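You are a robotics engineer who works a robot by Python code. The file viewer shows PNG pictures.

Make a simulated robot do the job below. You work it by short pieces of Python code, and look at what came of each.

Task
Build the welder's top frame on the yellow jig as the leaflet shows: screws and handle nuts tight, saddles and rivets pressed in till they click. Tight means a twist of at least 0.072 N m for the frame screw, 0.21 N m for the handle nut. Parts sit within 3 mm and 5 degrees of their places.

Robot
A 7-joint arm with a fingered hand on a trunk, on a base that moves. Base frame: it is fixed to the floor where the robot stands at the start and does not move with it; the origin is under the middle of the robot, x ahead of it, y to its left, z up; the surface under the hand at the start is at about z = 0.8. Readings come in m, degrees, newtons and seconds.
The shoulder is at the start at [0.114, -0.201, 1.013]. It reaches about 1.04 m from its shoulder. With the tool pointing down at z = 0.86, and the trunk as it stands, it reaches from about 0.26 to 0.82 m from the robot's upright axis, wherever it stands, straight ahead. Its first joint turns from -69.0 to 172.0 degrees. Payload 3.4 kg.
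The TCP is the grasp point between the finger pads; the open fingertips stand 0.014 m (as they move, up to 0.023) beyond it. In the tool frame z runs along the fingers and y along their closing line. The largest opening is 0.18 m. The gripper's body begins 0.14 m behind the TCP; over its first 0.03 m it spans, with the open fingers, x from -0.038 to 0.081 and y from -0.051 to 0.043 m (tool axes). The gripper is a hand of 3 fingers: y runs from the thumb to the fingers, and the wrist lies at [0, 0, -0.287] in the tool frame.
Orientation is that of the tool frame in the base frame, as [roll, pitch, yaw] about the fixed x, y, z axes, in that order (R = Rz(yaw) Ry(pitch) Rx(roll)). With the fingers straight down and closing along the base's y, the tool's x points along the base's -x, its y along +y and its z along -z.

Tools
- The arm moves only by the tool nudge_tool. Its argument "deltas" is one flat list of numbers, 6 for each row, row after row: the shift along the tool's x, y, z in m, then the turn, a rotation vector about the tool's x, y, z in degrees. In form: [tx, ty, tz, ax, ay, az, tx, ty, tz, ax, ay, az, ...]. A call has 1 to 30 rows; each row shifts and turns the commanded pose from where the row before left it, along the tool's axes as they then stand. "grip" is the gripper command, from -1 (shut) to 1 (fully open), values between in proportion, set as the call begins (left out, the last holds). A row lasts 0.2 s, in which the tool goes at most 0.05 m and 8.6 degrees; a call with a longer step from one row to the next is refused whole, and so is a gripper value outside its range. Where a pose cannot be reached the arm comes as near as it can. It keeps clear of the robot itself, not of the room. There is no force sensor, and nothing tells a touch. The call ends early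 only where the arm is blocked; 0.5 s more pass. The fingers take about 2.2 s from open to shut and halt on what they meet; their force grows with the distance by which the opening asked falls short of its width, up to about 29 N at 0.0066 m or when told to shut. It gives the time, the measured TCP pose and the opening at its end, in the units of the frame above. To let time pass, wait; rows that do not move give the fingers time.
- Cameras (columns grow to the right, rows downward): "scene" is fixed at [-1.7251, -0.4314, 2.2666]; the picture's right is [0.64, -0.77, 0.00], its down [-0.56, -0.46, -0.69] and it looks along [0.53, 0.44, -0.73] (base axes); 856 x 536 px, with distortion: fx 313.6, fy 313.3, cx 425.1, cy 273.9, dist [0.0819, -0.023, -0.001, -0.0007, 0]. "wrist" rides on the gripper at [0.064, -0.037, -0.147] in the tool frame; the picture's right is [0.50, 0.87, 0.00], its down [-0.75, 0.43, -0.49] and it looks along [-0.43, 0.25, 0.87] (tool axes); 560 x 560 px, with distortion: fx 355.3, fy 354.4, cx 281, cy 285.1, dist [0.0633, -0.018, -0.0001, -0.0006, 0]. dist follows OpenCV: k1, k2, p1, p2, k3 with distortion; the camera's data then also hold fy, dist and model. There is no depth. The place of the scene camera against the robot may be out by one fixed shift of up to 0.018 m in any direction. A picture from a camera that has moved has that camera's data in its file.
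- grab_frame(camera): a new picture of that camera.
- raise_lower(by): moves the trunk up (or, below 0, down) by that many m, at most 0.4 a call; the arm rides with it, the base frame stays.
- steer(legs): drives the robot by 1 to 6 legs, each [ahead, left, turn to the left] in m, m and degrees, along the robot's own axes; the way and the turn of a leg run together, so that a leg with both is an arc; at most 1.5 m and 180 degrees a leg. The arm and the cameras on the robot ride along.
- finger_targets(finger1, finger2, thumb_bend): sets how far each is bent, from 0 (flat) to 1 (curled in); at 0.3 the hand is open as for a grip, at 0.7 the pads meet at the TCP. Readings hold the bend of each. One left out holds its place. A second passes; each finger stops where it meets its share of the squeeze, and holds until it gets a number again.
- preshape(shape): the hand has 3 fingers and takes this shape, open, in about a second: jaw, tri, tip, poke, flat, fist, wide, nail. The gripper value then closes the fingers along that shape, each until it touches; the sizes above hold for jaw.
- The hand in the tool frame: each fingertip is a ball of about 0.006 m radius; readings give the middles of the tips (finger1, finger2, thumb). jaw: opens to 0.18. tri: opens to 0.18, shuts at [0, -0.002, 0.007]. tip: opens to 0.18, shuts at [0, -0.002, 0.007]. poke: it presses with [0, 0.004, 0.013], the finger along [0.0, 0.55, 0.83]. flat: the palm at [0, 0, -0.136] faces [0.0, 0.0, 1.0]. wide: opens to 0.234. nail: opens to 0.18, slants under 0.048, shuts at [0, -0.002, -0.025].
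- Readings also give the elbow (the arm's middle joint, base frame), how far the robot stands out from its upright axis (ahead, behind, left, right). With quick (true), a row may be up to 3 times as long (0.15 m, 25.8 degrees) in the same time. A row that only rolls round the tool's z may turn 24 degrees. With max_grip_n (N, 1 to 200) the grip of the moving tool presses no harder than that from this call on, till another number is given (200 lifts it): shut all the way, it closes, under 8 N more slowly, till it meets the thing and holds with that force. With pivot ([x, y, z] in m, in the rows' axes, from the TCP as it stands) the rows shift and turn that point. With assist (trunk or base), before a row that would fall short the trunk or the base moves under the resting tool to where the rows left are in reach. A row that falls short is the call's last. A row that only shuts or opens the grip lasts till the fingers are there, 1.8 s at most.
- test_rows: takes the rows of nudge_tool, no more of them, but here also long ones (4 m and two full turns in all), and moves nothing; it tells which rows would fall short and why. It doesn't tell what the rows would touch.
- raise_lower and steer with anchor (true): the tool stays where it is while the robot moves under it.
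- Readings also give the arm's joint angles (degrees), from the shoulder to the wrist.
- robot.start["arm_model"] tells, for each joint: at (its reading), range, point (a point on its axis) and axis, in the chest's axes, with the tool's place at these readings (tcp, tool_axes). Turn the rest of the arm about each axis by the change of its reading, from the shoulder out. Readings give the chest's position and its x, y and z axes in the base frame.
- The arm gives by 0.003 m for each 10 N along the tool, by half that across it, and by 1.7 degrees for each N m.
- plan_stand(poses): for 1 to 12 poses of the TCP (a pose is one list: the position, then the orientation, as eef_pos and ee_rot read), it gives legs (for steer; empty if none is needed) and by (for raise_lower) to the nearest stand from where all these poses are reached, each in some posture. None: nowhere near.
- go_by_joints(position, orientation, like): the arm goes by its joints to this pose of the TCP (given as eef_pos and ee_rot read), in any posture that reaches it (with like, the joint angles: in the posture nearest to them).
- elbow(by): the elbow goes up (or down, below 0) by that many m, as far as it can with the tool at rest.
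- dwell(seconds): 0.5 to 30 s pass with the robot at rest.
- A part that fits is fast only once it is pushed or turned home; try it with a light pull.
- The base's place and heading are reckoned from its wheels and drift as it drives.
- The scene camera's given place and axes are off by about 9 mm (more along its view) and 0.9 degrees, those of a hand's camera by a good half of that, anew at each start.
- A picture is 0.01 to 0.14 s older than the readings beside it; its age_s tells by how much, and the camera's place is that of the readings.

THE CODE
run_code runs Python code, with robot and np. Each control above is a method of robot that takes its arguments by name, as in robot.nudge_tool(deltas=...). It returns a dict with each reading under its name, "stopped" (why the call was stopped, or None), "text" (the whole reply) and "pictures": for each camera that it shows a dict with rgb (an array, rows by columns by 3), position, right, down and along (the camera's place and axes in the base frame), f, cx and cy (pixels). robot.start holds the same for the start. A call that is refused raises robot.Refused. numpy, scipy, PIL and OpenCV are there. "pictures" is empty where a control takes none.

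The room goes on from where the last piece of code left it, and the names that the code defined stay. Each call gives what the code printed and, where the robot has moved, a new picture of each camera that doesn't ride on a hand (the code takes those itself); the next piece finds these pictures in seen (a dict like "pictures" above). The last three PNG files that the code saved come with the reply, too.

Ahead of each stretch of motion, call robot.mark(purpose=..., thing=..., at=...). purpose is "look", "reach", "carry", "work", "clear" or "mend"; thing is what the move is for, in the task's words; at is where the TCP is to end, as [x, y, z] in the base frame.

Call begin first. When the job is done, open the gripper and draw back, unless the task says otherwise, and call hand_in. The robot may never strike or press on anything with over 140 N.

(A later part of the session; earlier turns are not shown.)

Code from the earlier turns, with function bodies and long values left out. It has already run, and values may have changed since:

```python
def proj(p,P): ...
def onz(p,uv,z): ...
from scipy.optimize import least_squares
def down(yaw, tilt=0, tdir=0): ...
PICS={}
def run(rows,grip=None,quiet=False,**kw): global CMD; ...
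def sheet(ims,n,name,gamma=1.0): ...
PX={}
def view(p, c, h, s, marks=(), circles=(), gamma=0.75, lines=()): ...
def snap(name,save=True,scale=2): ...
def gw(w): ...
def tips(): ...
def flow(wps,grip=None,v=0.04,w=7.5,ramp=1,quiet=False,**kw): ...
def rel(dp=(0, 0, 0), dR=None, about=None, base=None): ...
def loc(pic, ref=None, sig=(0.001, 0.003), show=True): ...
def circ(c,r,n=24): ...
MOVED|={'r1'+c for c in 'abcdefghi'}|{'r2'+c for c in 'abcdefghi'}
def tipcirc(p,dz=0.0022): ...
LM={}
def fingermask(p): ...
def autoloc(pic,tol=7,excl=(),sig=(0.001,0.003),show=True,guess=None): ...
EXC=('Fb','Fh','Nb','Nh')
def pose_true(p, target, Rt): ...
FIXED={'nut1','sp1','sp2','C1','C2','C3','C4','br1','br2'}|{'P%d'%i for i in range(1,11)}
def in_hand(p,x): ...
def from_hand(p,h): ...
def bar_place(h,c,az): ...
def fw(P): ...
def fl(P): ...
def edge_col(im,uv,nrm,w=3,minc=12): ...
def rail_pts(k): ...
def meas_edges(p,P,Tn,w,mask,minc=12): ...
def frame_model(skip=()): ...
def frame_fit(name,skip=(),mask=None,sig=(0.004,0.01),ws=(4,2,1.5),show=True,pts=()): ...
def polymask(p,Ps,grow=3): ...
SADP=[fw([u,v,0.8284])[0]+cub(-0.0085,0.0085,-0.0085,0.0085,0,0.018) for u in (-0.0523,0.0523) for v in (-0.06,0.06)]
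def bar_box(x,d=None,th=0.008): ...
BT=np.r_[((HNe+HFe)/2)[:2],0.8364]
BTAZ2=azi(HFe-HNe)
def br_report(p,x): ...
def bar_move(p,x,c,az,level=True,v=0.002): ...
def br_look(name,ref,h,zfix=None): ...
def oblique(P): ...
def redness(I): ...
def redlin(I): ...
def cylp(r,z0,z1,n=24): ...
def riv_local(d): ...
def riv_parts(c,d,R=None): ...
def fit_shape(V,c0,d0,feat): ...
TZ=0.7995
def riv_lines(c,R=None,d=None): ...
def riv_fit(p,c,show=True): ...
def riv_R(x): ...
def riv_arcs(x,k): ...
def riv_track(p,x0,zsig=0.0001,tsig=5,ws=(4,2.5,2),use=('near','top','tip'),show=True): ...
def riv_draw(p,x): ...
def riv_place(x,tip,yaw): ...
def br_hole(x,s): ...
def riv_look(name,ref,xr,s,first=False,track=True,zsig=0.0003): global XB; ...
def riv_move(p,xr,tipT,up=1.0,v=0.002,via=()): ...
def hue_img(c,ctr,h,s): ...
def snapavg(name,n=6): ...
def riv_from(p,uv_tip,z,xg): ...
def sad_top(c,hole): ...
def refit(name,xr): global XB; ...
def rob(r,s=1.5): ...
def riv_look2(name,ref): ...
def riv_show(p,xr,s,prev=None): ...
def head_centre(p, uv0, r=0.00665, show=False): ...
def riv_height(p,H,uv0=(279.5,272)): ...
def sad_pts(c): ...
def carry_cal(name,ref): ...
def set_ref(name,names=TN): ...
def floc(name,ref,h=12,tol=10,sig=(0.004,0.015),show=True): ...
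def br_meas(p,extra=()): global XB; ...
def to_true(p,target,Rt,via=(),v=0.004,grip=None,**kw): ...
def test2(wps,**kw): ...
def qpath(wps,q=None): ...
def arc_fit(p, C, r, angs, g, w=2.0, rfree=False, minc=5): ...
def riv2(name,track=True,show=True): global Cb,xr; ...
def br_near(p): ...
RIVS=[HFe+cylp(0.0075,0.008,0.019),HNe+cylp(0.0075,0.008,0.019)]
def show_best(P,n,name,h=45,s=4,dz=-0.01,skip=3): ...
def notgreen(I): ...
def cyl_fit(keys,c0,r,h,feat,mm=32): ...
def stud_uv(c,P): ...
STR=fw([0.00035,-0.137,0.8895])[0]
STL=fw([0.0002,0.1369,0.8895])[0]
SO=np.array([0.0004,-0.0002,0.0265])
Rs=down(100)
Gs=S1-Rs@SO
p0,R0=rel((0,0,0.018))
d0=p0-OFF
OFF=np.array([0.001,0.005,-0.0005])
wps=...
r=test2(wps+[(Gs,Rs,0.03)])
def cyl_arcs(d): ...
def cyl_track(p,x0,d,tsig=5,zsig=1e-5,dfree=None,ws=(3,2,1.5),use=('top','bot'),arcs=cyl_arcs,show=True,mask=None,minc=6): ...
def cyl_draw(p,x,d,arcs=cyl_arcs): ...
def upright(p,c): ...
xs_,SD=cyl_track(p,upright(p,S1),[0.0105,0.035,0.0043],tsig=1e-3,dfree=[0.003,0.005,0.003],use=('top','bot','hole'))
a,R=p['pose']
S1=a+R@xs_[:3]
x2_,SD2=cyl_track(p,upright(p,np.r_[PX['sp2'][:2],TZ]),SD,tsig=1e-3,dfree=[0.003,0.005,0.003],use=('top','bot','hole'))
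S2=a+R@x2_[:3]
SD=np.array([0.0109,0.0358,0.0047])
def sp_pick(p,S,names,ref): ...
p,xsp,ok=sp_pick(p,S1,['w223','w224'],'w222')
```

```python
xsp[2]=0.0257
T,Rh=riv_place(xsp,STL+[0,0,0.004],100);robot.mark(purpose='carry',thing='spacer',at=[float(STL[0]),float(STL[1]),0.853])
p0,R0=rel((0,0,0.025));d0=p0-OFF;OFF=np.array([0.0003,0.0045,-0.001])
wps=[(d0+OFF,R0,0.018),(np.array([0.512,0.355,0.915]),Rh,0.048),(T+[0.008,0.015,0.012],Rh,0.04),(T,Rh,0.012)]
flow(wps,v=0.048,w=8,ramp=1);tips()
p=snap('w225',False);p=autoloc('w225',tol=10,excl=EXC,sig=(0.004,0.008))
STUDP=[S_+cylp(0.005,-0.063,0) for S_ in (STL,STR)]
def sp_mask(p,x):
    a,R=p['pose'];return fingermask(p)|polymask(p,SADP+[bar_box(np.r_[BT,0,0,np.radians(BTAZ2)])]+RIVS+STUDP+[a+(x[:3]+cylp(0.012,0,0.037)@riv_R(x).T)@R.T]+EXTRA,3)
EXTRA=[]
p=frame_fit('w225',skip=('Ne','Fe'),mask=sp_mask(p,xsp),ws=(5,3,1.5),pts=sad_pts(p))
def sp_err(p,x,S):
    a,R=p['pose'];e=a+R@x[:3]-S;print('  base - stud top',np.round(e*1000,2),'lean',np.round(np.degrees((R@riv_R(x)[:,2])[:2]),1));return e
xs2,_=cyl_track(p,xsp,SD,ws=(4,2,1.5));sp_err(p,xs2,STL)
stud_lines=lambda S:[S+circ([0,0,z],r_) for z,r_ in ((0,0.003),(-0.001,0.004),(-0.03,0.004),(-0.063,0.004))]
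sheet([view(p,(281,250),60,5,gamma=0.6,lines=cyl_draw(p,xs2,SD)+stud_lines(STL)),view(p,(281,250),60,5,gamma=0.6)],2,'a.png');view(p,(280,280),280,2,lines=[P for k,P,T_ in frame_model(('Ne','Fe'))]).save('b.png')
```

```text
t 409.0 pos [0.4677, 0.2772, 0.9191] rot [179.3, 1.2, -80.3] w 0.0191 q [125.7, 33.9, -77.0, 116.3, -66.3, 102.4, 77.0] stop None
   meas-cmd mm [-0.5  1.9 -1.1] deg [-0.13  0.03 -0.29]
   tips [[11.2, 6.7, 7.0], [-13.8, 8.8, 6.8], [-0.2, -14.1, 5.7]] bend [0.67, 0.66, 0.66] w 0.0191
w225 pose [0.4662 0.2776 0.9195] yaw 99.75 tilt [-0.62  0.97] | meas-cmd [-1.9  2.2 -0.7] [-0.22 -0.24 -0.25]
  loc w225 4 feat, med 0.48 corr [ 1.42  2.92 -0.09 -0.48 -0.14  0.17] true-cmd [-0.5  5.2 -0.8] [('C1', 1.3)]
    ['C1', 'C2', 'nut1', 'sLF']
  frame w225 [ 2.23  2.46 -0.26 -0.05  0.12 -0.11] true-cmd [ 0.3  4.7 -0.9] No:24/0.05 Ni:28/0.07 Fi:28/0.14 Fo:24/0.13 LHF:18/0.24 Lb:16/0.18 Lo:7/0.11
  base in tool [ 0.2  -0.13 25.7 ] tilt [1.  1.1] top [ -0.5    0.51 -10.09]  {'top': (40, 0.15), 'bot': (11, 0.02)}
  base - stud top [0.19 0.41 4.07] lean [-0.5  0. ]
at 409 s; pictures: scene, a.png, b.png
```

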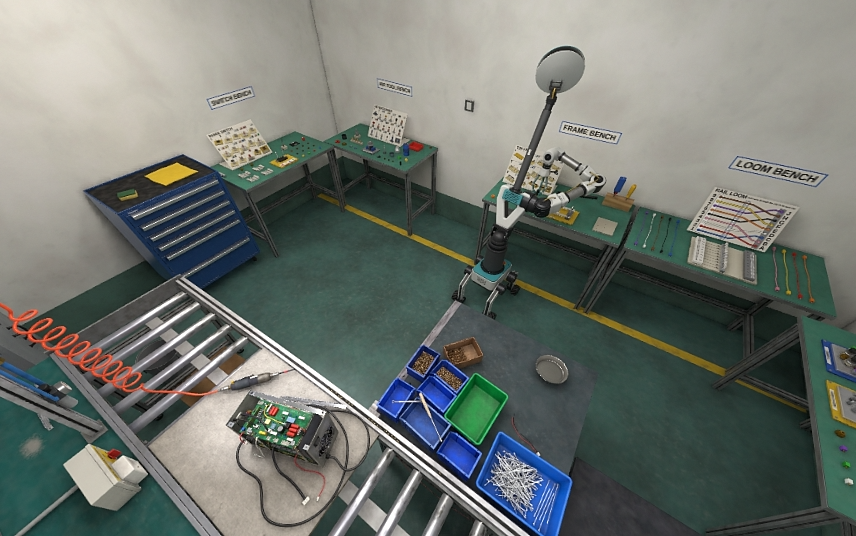

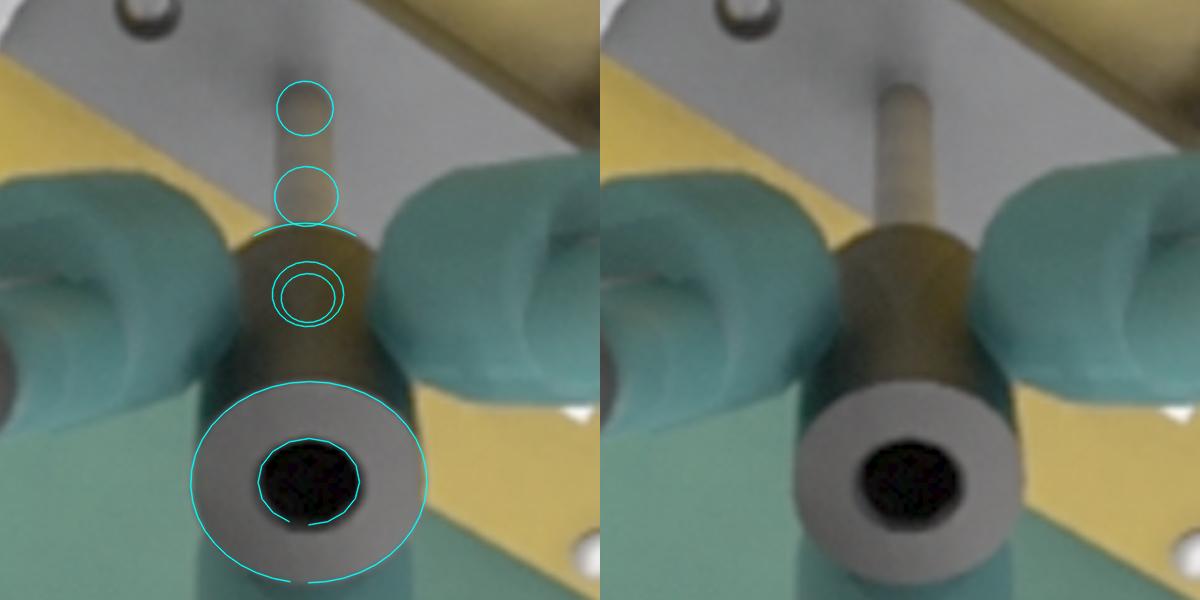

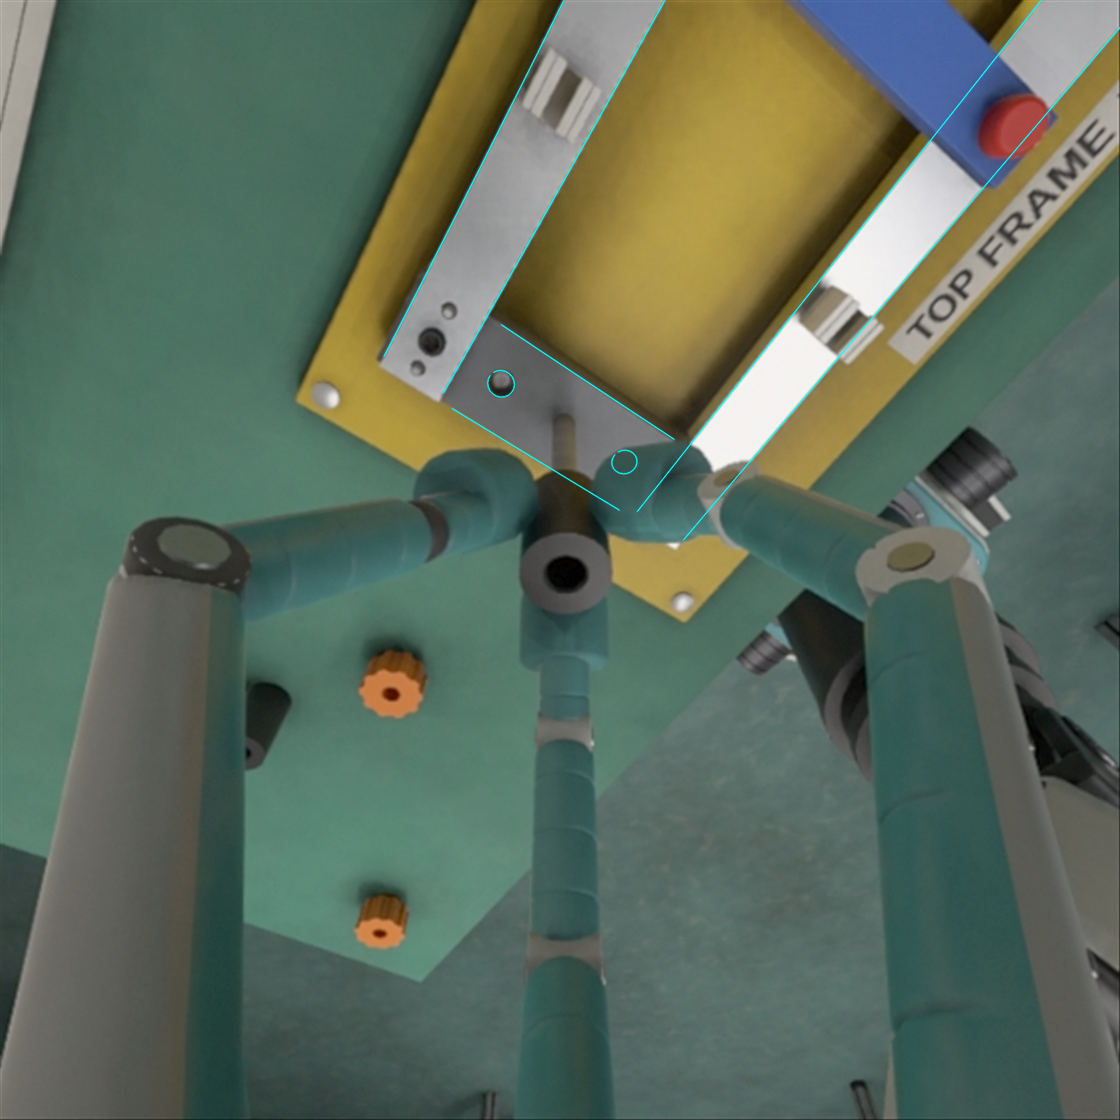

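```python
xsp=xs2.copy();e=sp_err(p,xsp,STL)
def relook(name,ref,x,ws=(5,3,1.5)):
    p=snap(name,False);p=carry_cal(name,ref);return frame_fit(name,skip=('Ne','Fe'),mask=sp_mask(p,x),ws=ws)
d=-np.r_[e[:2],0];p1,RR=rel(d+[0,0,-0.002]);p2,_=rel(d+[0,0,-0.010]);flow([(p1,RR,0.002),(p2,RR,0.0027)],ramp=0,quiet=True);tips()
p=relook('w226','w225',xsp);xs2,_=cyl_track(p,xsp,SD,ws=(4,2,1.5));sp_err(p,xs2,STL)
sheet([view(p,(281,250),60,5,gamma=0.6,lines=cyl_draw(p,xsp,SD)+stud_lines(STL)),view(p,(281,250),60,5,gamma=0.6)],2,'a.png')
```

```text
base - stud top [0.19 0.41 4.07] lean [-0.5  0. ]
   tips [[11.2, 6.7, 7.0], [-13.8, 8.8, 6.8], [-0.1, -13.8, 7.6]] bend [0.67, 0.66, 0.66] w 0.0176
w226 pose [0.4678 0.2767 0.911 ] yaw 99.76 tilt [-0.6   1.01] | meas-cmd [-0.2  1.7  0.8] [-0.19 -0.27 -0.24]
  frame w226 [ 1.08  3.18 -1.41 -0.19  0.33 -0.13] true-cmd [ 0.9  4.9 -0.6] No:22/0.03 Ni:29/0.11 Fi:24/0.11 Fo:27/0.04 LHF:20/0.25 Lb:15/0.31
  base in tool [-0.05 -0.25 25.7 ] tilt [ 1.2 -0.3] top [  0.16   0.49 -10.09]  {'top': (39, 0.09), 'bot': (11, 0.09)}
  base - stud top [ 0.58  0.43 -5.56] lean [-0.2 -1.3]
at 410 s; pictures: scene, a.png
```

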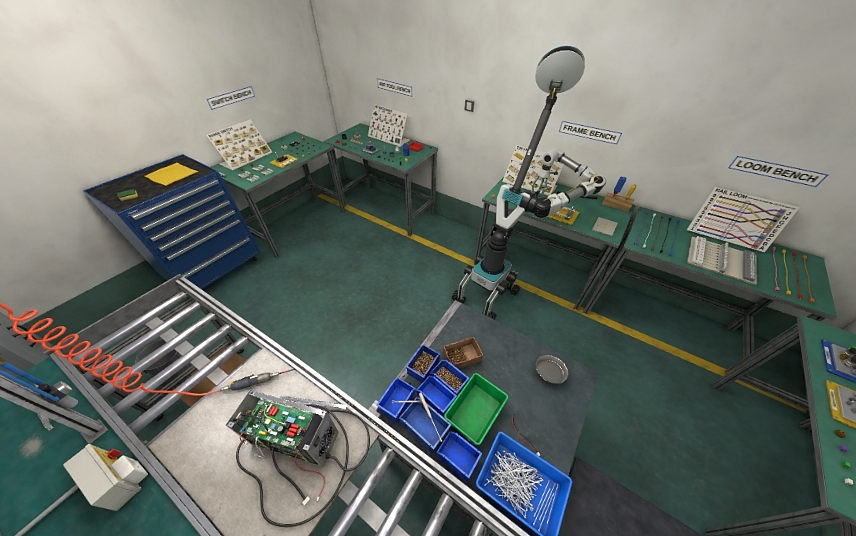

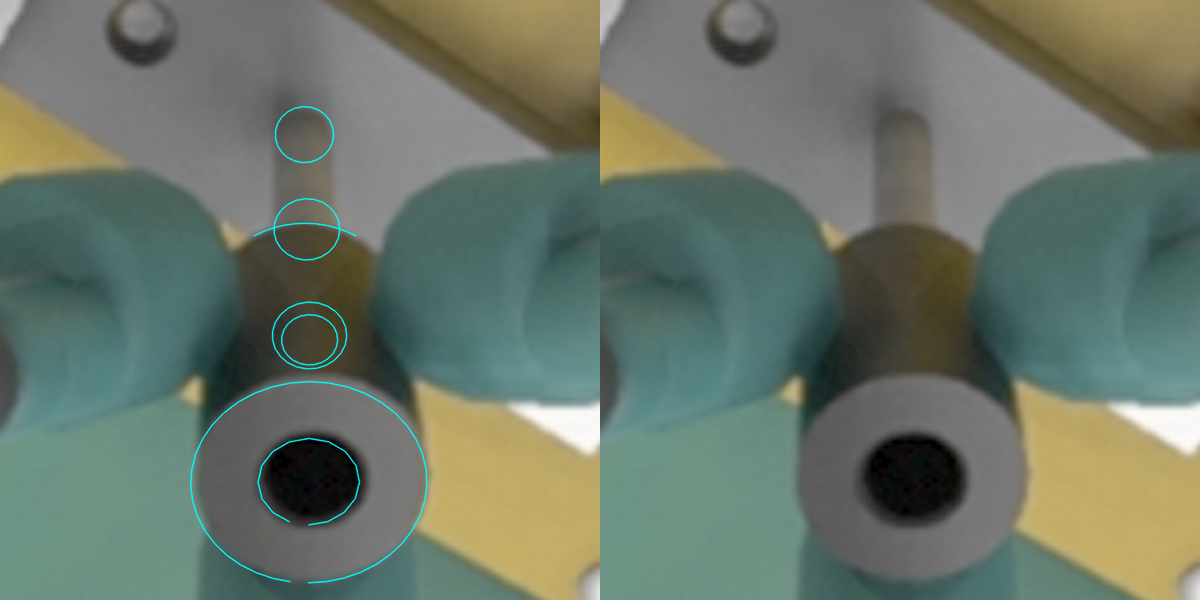

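```python
xsp=xs2.copy()
d=np.array([-0.0005,0,0]);p1,RR=rel(d+[0,0,-0.008]);p2,_=rel(d+[0,0,-0.050]);p3,_=rel(d+[0,0,-0.0573]);flow([(p1,RR,0.005),(p2,RR,0.009),(p3,RR,0.004)],ramp=0,quiet=True);tips()
p=relook('w227','w226',xsp);xs2,_=cyl_track(p,xsp,SD,ws=(4,2,1.5));e=sp_err(p,xs2,np.r_[STL[:2],0.8265])
sheet([view(p,(281,275),60,5,gamma=0.6,lines=cyl_draw(p,xsp,SD)+stud_lines(STL)),view(p,(281,275),60,5,gamma=0.6)],2,'a.png')
```

```text
tips [[8.7, 5.5, 5.6], [-11.4, 6.4, 6.3], [0.2, -10.5, 6.5]] bend [0.69, 0.67, 0.67] w 0.0159
w227 pose [0.4667 0.2765 0.8524] yaw 99.71 tilt [-0.76  0.95] | meas-cmd [-0.8  1.5 -0.5] [-0.24 -0.1  -0.29]
  frame w227 [ 1.59  3.03  0.32 -0.02  0.17 -0.1 ] true-cmd [ 0.8  4.6 -0.1] No:18/0.04 Ni:26/0.06 Fi:28/0.06 Fo:21/0.07 LHF:7/0.76 Lb:8/0.25
  base in tool [-0.57 -0.8  25.7 ] tilt [0.8 1.1] top [ -1.27  -0.28 -10.09]  {'top': (40, 0.24), 'bot': (10, 0.16)}
  base - stud top [0.48 0.73 0.57] lean [-0.1  0. ]
at 412 s; pictures: scene, a.png
```

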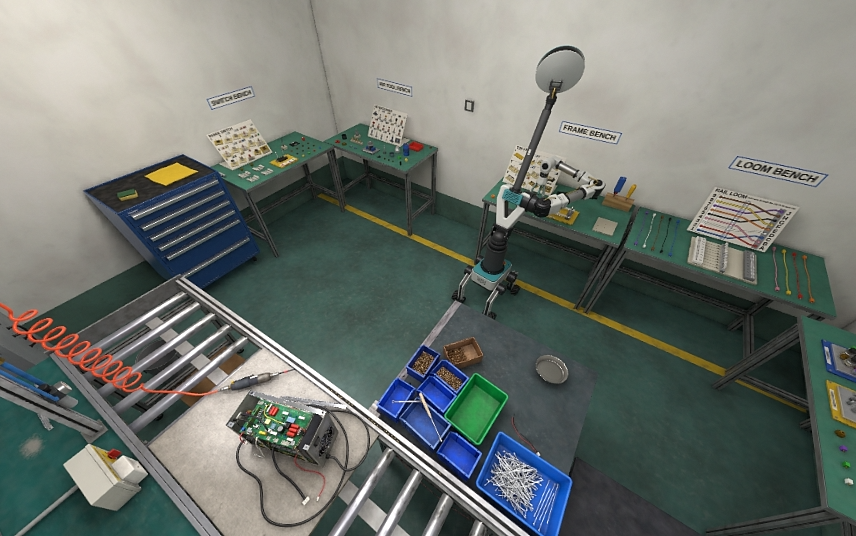

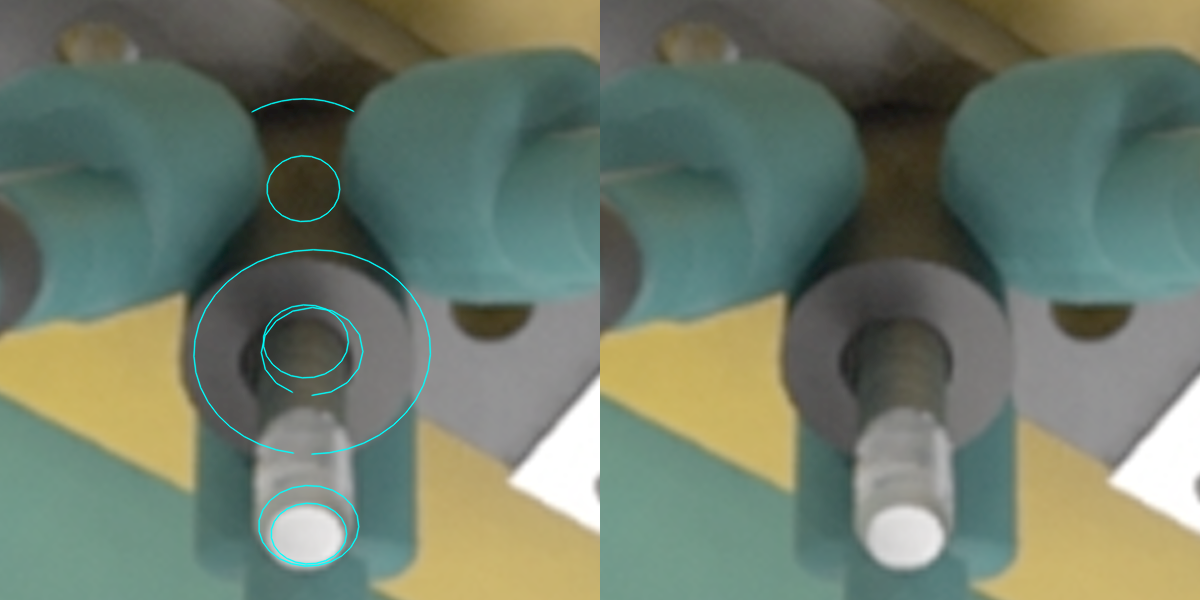

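```python
robot.mark(purpose='clear',thing='spacer',at=[float(STL[0]),float(STL[1]),0.91])
run(np.zeros((1,6)),grip=gw(0.038),quiet=True)
p=relook('w228','w227',xsp);x_,_=cyl_track(p,upright(p,np.r_[STL[:2],0.8265]),SD,tsig=0.001,ws=(4,2,1.5));sp_err(p,x_,np.r_[STL[:2],0.8265]);u,r_=stud_uv(p,STL);print('stud',np.round(fl(onz(p,u,0.8895))[0]*1000,2),r_)
A_=view(p,(281,275),60,5,gamma=0.6,lines=cyl_draw(p,x_,SD))
EXTRA=[np.r_[STL[:2],0.8265]+cylp(0.012,0,0.037)]
Gs=S2-Rs@SO;robot.mark(purpose='reach',thing='spacer',at=[float(v) for v in Gs])
p0,R0=rel((0,0,0.052));d0=p0-OFF;OFF=np.array([0.0,0.0032,-0.001])
wps=[(d0+OFF,R0,0.03),(np.array([0.470,0.31,0.918]),Rs,0.04),(Gs+[-0.002,-0.05,0.062],Rs,0.048),(Gs+[0,0,0.036],Rs,0.03)]
r=test2(wps+[(Gs,Rs,0.03)])
if 'every row is in reach' in r['text']:
    flow(wps,v=0.048,w=8,ramp=1)
    LM['sp2']=(0.0042,-1,None,0.6);LM['nut2']=(0.0036,-1,None,0.6)
    p=snap('w229',False);p=autoloc('w229',tol=10,excl=EXC,sig=(0.004,0.008));LM.pop('sp2')
    x_,_=cyl_track(p,upright(p,S2),SD,tsig=1e-3,ws=(6,3,1.5));a,R=p['pose'];S2=a+R@x_[:3];print(S2)
    view(p,(280,280),280,2,lines=cyl_draw(p,x_,SD),circles=tipcirc(p)).save('b.png')
A_.save('a.png')
```

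```text
w228 pose [0.4671 0.2759 0.8531] yaw 99.76 tilt [-0.6   0.89] | meas-cmd [-0.4  0.9  0.2] [-0.31 -0.27 -0.25]
  frame w228 [ 1.23  3.34 -1.14 -0.04  0.2  -0.08] true-cmd [ 0.8  4.3 -0.9] No:20/0.04 Ni:24/0.03 Fi:22/0.08 Fo:23/0.11 LHN:17/0.26 Lb:9/0.16
  base in tool [-0.98 -0.51 25.5 ] tilt [0.6 1. ] top [ -1.59  -0.11 -10.29]  {'top': (39, 0.24), 'bot': (11, 0.13)}
  base - stud top [0.2  0.77 0.01] lean [ 0. -0.]
stud [  0.21 137.02 889.5 ] 1.038895680627432
10 every row is in reach
t 416.2 pos [0.4837, 0.4844, 0.8613] rot [-180.0, 0.0, -80.2] w 0.0381 q [125.0, 2.4, -85.0, 94.7, -73.9, 94.3, 83.8] stop None
   meas-cmd mm [ 2.   0.6 -1.7] deg [ 0.  -0.  -0.2]
w229 pose [0.4826 0.4854 0.8612] yaw 99.68 tilt [ 0.19 -0.  ] | meas-cmd [ 0.8  1.5 -1.9] [-0.   -0.19 -0.32]
  loc w229 3 feat, med 0.07 corr [-0.32  2.12 -0.14  0.07 -0.12  0.05] true-cmd [ 0.5  3.6 -2. ] []
    ['nut1', 'sp2', 'nut2']
  base in tool [ 0.32  0.93 61.5 ] tilt [-0.3  0. ] top [ 0.31  0.74 25.7 ]  {'top': (40, 0.08), 'bot': (11, 0.1)}
[0.4817 0.4871 0.7995]
at 416 s; pictures: scene, b.png, a.png
```

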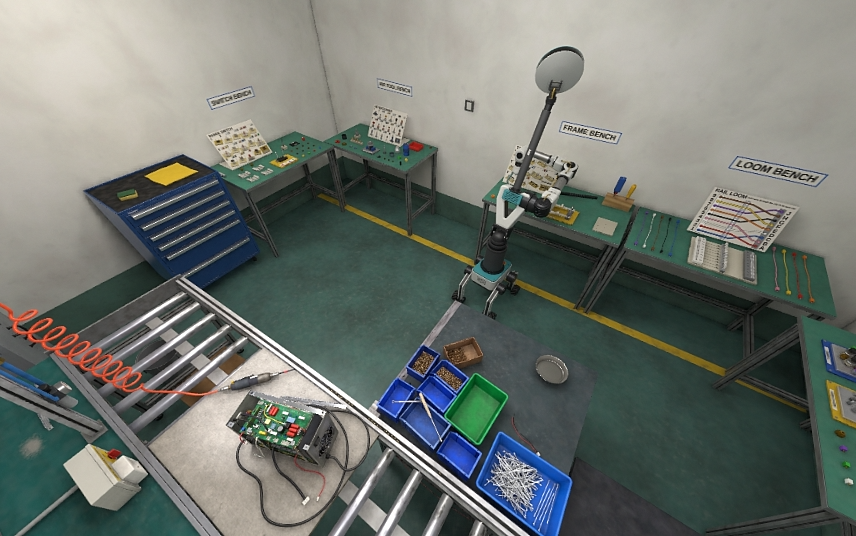

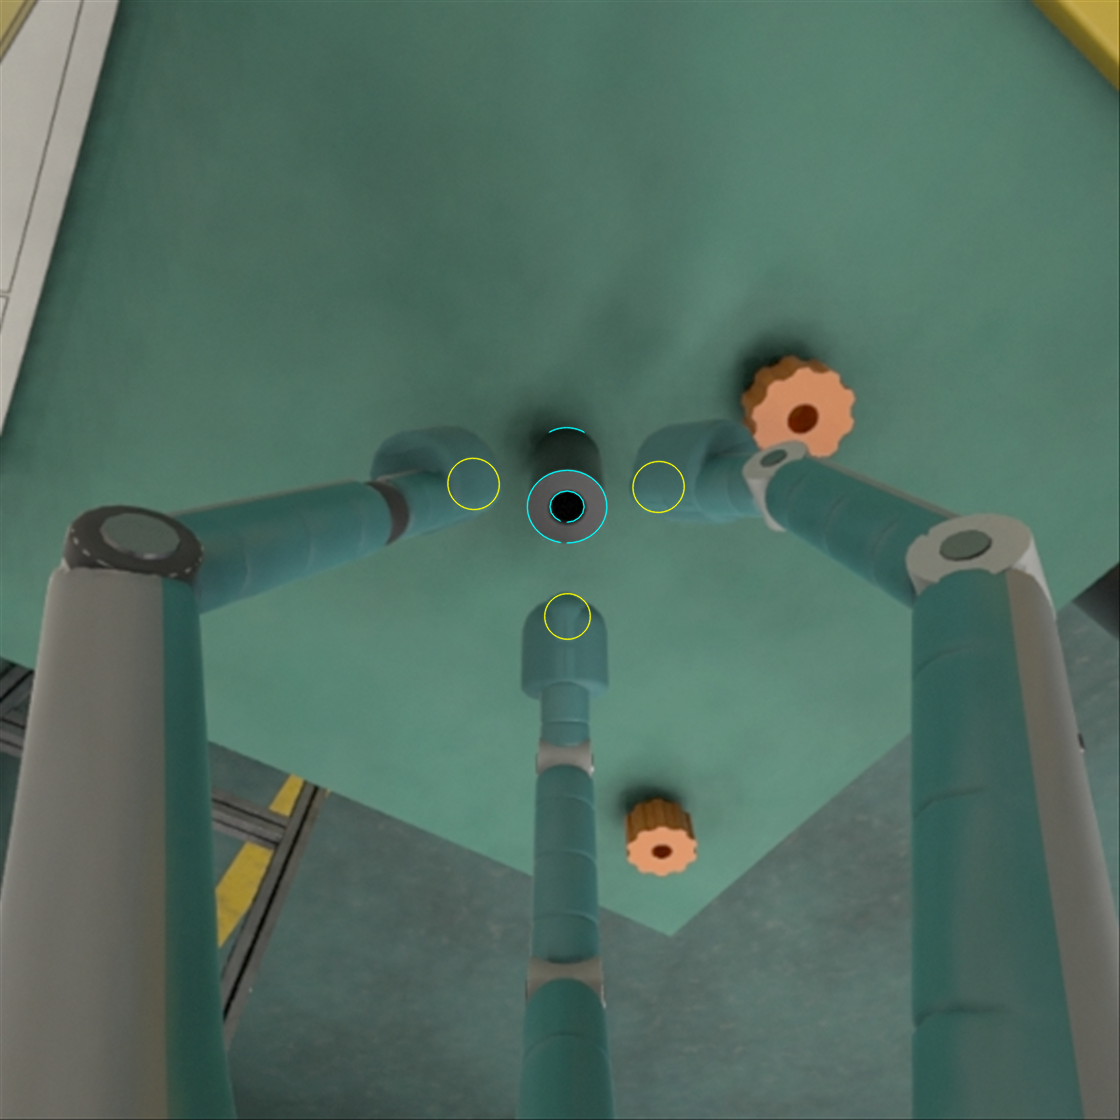

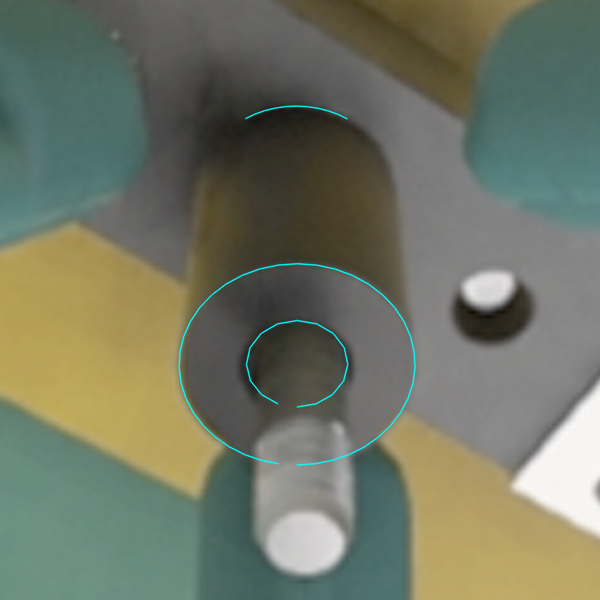

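```python
MOVED.add('sp2')
p,xsp,ok=sp_pick(p,S2,['w230','w231'],'w229')
sheet([view(c_,(281,268),42,7,gamma=0.6,lines=cyl_draw(c_,xsp,SD) if c_ is p else []) for c_ in (PICS['w230']['cal'],p)],2,'a.png')
T,Rh=riv_place(xsp,STR+[0,0,0.004],100)
wps=[(rel((0,0,0.025))[0],rel()[1],0.018),(np.array([0.50,0.43,0.895]),Rh,0.048),(np.array([0.52,0.29,0.93]),Rh,0.048),(np.array([0.505,0.06,0.928]),Rh,0.048),(T+[0.001,0.012,0.007],Rh,0.04),(T,Rh,0.012)]
test2(wps);qpath(wps)
```

```text
w230 pose [0.4815 0.4847 0.8282] yaw 99.72 tilt [0.31 0.09] | meas-cmd [0.8 0.9 0.2] [ 0.09 -0.31 -0.28]
  loc w230 1 feat, med 0.01 corr [ 1.08  1.14 -0.11  0.   -0.01 -0.06] true-cmd [1.9 2.  0.1] []
  base in tool [-0.36  0.04 28.62] tilt [-0.3  0. ] top [-0.38 -0.17 -7.18]  {'top': (40, 0.19), 'bot': (11, 0.23)}
  target [ 0.4 -0.2 26.5]
   tips [[13.0, 8.0, 6.8], [-12.3, 6.4, 7.0], [0.4, -16.5, 7.0]] bend [0.66, 0.67, 0.65] w 0.0194
w231 pose [0.4816 0.4846 0.8283] yaw 99.73 tilt [0.33 0.09] | meas-cmd [0.8 0.8 0.3] [ 0.09 -0.33 -0.27]
  loc w231 2 feat, med 0.03 corr [-0.    2.52 -1.21 -0.02 -0.03  0.02] true-cmd [ 0.8  3.3 -0.9] []
  base in tool [ 1.26 -1.71 27.61] tilt [-0.3  0.3] top [ 1.05 -1.89 -8.19]  {'top': (40, 0.14), 'bot': (6, 0.08)}
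14 every row is in reach
[0.481 0.487 0.852] [124.   4. -86.  96. -75.  94.  83.] 0.0
[0.5   0.43  0.895] [126.  12. -82.  99. -72.  98.  79.] 0.0
[0.52 0.29 0.93] [126.  33. -79. 107. -69. 104.  69.] 0.0
[0.505 0.06  0.928] [125.  67. -76. 114. -71. 113.  41.] 0.0
[0.499 0.021 0.928] [127.  73. -78. 113. -72. 114.  35.] 0.0
[0.498 0.009 0.921] [127.  75. -78. 114. -73. 114.  33.] 0.0
at 419 s; pictures: scene, a.png
```

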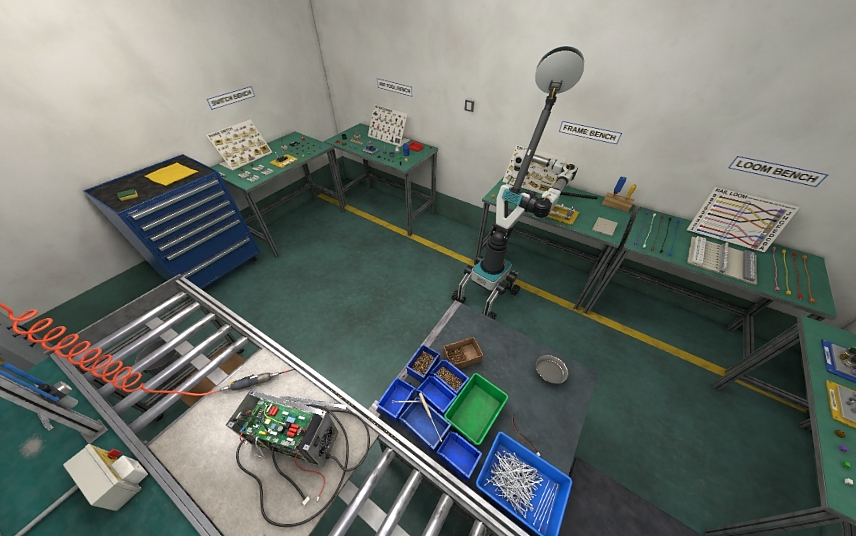

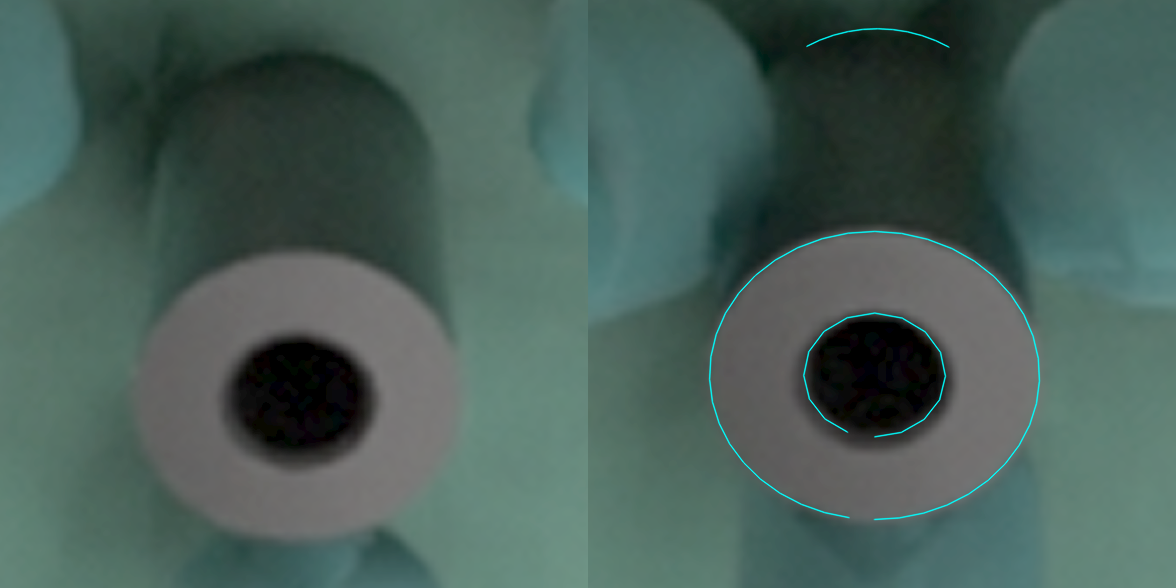

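```python
xsp[2]=0.0278;xsp,_=cyl_track(p,xsp,SD,ws=(2,1.5))
T,Rh=riv_place(xsp,STR+[0,0,0.004],100);robot.mark(purpose='carry',thing='spacer',at=[float(STR[0]),float(STR[1]),0.854])
p0,R0=rel((0,0,0.025));d0=p0-OFF;OFF=np.array([0.0005,0.0042,-0.001])
wps=[(d0+OFF,R0,0.018),(np.array([0.50,0.43,0.895]),Rh,0.048),(np.array([0.52,0.29,0.928]),Rh,0.048),(np.array([0.505,0.06,0.927]),Rh,0.048),(T+[0.001,0.014,0.005],Rh,0.04),(T,Rh,0.012)]
flow(wps,v=0.048,w=8,ramp=1);tips()
p=snap('w232',False);p=autoloc('w232',tol=10,excl=EXC,sig=(0.004,0.008))
p=frame_fit('w232',skip=('Ne','Fe'),mask=sp_mask(p,xsp),ws=(5,3,1.5),pts=sad_pts(p))
xs2,_=cyl_track(p,xsp,SD,ws=(4,2,1.5));sp_err(p,xs2,STR)
sheet([view(p,(281,250),60,5,gamma=0.6,lines=cyl_draw(p,xs2,SD)+stud_lines(STR)),view(p,(281,250),60,5,gamma=0.6)],2,'a.png');view(p,(280,280),280,2,lines=[P for k,P,T_ in frame_model(('Ne','Fe'))]).save('b.png')
```

```text
base in tool [ 1.2  -1.71 27.8 ] tilt [-0.2  0.4] top [ 0.97 -1.85 -8.  ]  {'top': (40, 0.16), 'bot': (6, 0.08)}
t 422.3 pos [0.4964, 0.0048, 0.9219] rot [-180.0, 0.1, -80.3] w 0.0197 q [127.1, 73.8, -78.1, 114.6, -72.3, 114.2, 35.3] stop None
   meas-cmd mm [-0.8  0.5 -0.4] deg [-0.29  0.17 -0.3 ]
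   tips [[12.4, 7.0, 6.5], [-12.3, 6.1, 7.2], [0.4, -16.5, 7.0]] bend [0.67, 0.67, 0.65] w 0.0197
w232 pose [0.4955 0.0055 0.9223] yaw 99.73 tilt [ 0.33 -0.  ] | meas-cmd [-1.7  1.2  0. ] [-0.39 -0.18 -0.27]
  loc w232 6 feat, med 0.54 corr [-0.23  2.53 -0.35  0.06 -0.28 -0.  ] true-cmd [-1.9  3.8 -0.3] []
    ['LHN', 'C2', 'C3', 'C4', 'sRF', 'sLN']
  frame w232 [ 1.3   3.71 -0.4  -0.11  0.62 -0.04] true-cmd [-0.4  4.9 -0.4] No:23/0.08 Ni:31/0.12 Fi:16/0.13 Fo:22/0.09 RHF:18/0.82 LHN:20/0.30 Rb:5/0.23 Lb:7/0.20 Ro:16/0.03 Lo:4/0.11
  base in tool [ 1.26 -2.19 27.8 ] tilt [-0.7  1. ] top [ 0.65 -2.6  -7.99]  {'top': (38, 0.17), 'bot': (11, 0.09)}
  base - stud top [-0.63  0.51  4.62] lean [0.8 1.2]
at 422 s; pictures: scene, a.png, b.png
```

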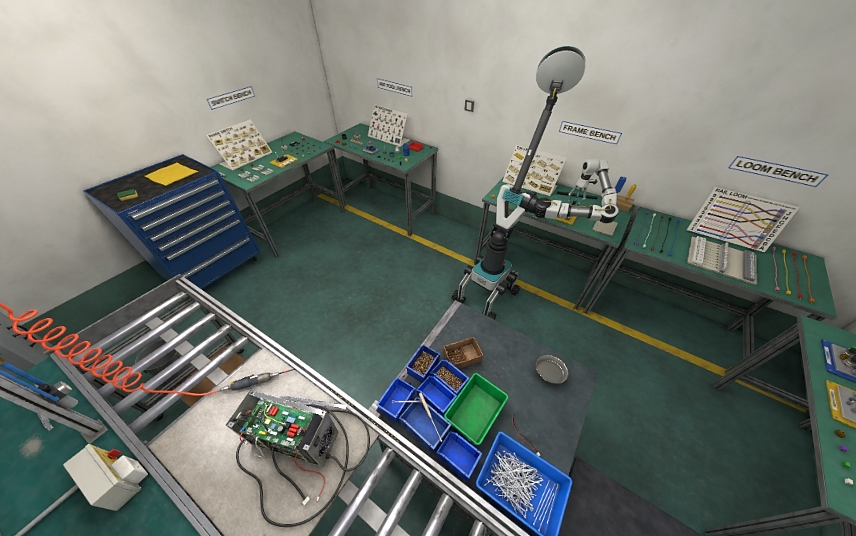

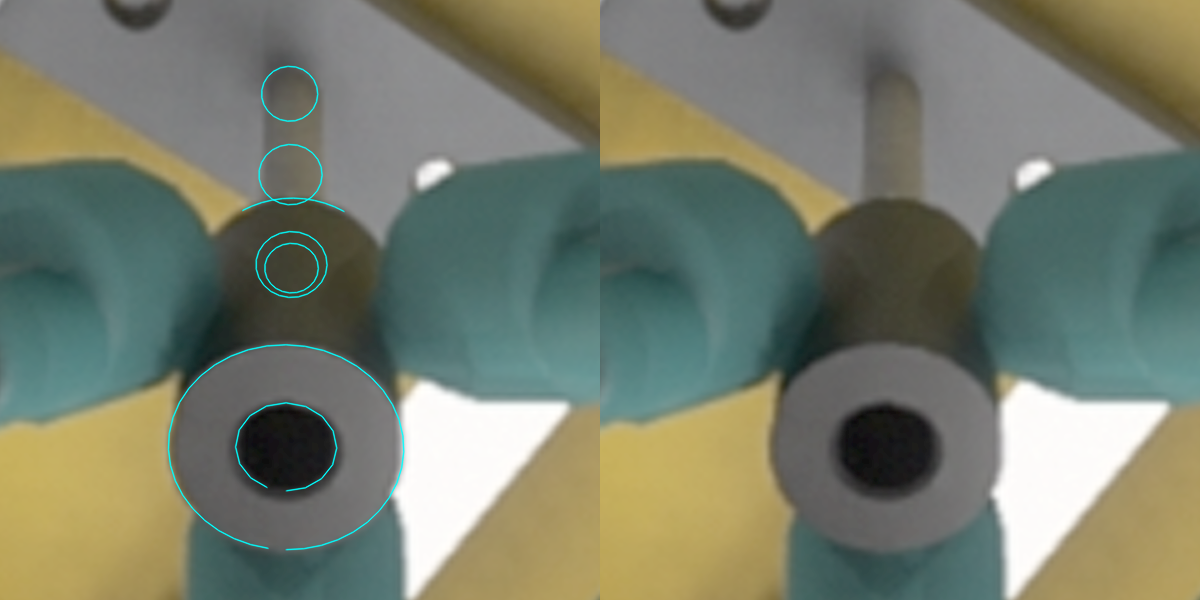

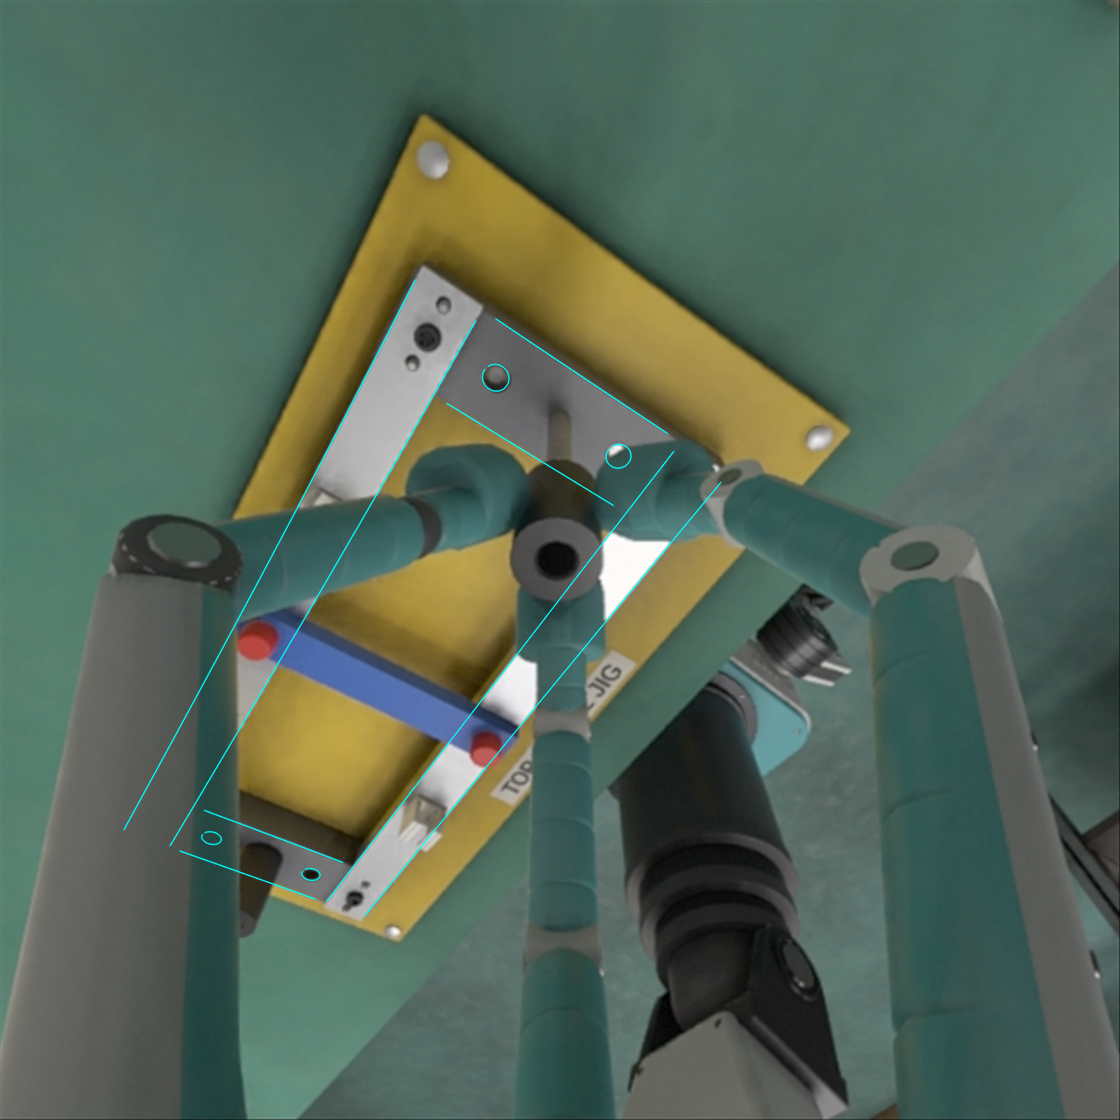

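```python
xsp=xs2.copy();SR2=STR+[-0.00025,-0.0002,0]
riv_move(p,xsp,SR2+[0,0,-0.0058],up=0.7,v=0.0027,via=[SR2+[0,0,0.002]]);tips()
p=relook('w233','w232',xsp);xs2,_=cyl_track(p,xsp,SD,ws=(4,2,1.5));e=sp_err(p,xs2,SR2)
sheet([view(p,(281,250),60,5,gamma=0.6,lines=cyl_draw(p,xsp,SD)+stud_lines(STR)),view(p,(281,250),60,5,gamma=0.6)],2,'a.png')
```

```text
tips [[12.1, 5.3, 7.2], [-9.1, 6.2, 5.9], [-0.3, -15.0, 6.2]] bend [0.67, 0.68, 0.65] w 0.0186
w233 pose [0.4961 0.0057 0.9123] yaw 99.77 tilt [1.01 0.75] | meas-cmd [-1.2  2.5  0.5] [-0.47 -0.32 -0.23]
  frame w233 [ 0.82  2.65  0.24 -0.16  0.45 -0.1 ] true-cmd [-0.4  5.2  0.7] No:26/0.08 Ni:32/0.12 Fi:16/0.08 Fo:21/0.10 RHF:19/0.87 LHN:20/0.21 Rb:4/0.27 Lb:6/0.16 Ro:15/0.08 Lo:4/0.07
  base in tool [ 1.25 -2.61 27.8 ] tilt [-0.3 -0.9] top [ 1.82 -2.79 -8.  ]  {'top': (39, 0.19), 'bot': (11, 0.04)}
  base - stud top [ 0.54  0.24 -4.69] lean [-0.1 -1.4]
at 423 s; pictures: scene, a.png
```

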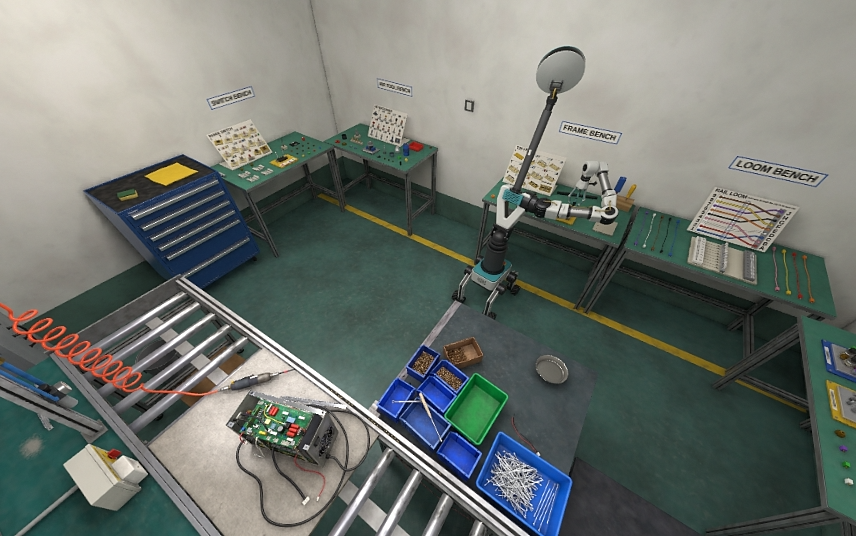

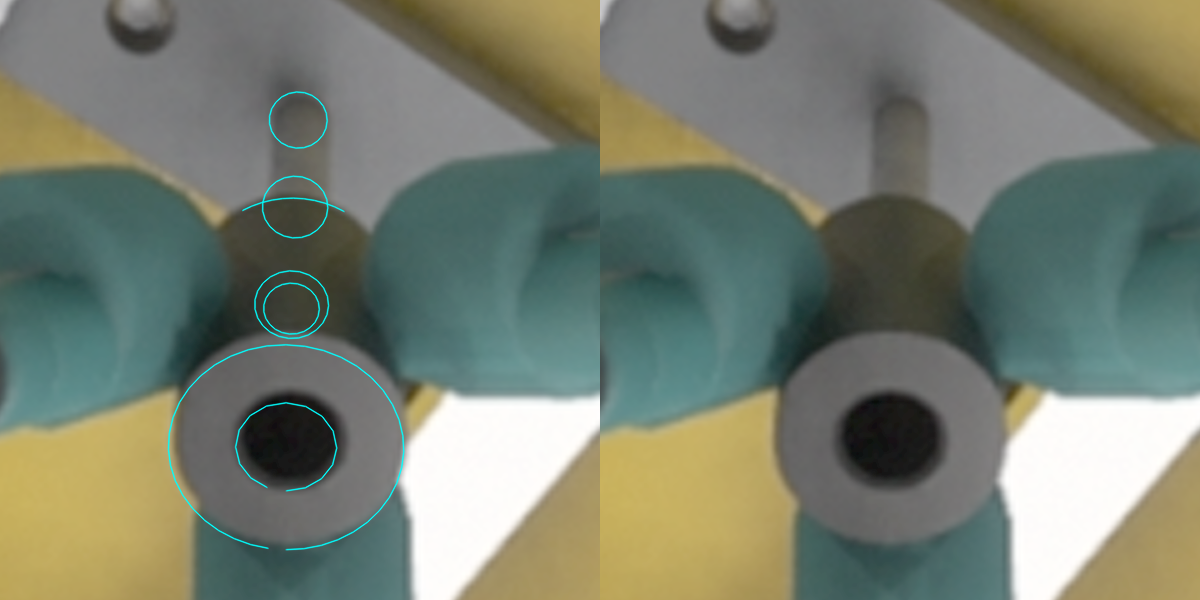

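```python
xsp=xs2.copy()
d=np.array([-0.0005,0.0002,0]);p1,RR=rel(d+[0,0,-0.008]);p2,_=rel(d+[0,0,-0.050]);p3,_=rel(d+[0,0,-0.0572]);flow([(p1,RR,0.005),(p2,RR,0.009),(p3,RR,0.004)],ramp=0,quiet=True);tips()
p=relook('w234','w233',xsp);xs2,_=cyl_track(p,xsp,SD,ws=(5,2,1.5));e=sp_err(p,xs2,np.r_[STR[:2],0.8265])
if abs(e[2])<0.003:
    robot.mark(purpose='clear',thing='spacer',at=[float(STR[0]),float(STR[1]),0.91])
    run(np.zeros((1,6)),grip=gw(0.044),quiet=True)
    p=relook('w235','w234',xsp);x_,_=cyl_track(p,upright(p,np.r_[STR[:2],0.8265]),SD,tsig=0.001,ws=(4,2,1.5));sp_err(p,x_,np.r_[STR[:2],0.8265]);u,r_=stud_uv(p,STR);print('stud',np.round(fl(onz(p,u,0.8895))[0]*1000,2),r_)
sheet([view(PICS['w234']['cal'],(281,275),60,5,gamma=0.6),view(p,(281,275),60,5,gamma=0.6,lines=cyl_draw(p,x_,SD))],2,'a.png')
HC=(PX['hd1']+PX['hd2'])/2;A1,K1=show_best(HC,6,'handle',h=140,s=2,dz=0);sheet(A1,3,'b.png')
```

```text
tips [[10.0, 4.6, 6.1], [-7.7, 5.0, 6.1], [0.2, -14.1, 7.0]] bend [0.68, 0.69, 0.66] w 0.0148
w234 pose [0.4956 0.0052 0.8551] yaw 99.76 tilt [1.14 1.11] | meas-cmd [-1.2  1.9  0.5] [-0.1  -0.44 -0.23]
  frame w234 [ 0.53  3.45 -0.1  -0.27  0.23 -0.01] true-cmd [-0.7  5.3  0.3] No:31/0.07 Ni:43/0.08 Fi:9/0.11 Fo:15/0.06 RHF:7/0.40 LHN:4/0.20 Ro:7/0.18
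  base in tool [ 2.27 -2.67 27.8 ] tilt [-1.   0.9] top [ 1.72 -3.3  -7.99]  {'top': (39, 0.17), 'bot': (9, 0.26)}
  base - stud top [-0.07 -0.48  0.75] lean [-0.1  0.2]
w235 pose [0.4955 0.0053 0.8546] yaw 99.76 tilt [1.14 1.14] | meas-cmd [-1.3  1.9 -0. ] [-0.08 -0.44 -0.23]
  frame w235 [ 0.68  3.34 -0.25 -0.19  0.39 -0.07] true-cmd [-0.6  5.3 -0.3] No:34/0.05 Ni:47/0.12 Fi:16/0.22 Fo:11/0.13 RHN:18/0.59 LHN:20/0.23 Lb:7/0.26 Ro:10/0.12 Lo:4/0.26
  base in tool [ 1.94 -2.81 27.92] tilt [-0.9  0.8] top [ 1.43 -3.37 -7.87]  {'top': (38, 0.19), 'bot': (11, 0.2)}
  base - stud top [-0.01 -0.12 -0.  ] lean [-0. -0.]
stud [  -0.13 -136.84  889.5 ] 1.0398458495095173
handle ['w88', 'w84', 'w15', 'w86', 'w121', 'w81']
at 427 s; pictures: scene, a.png, b.png
```

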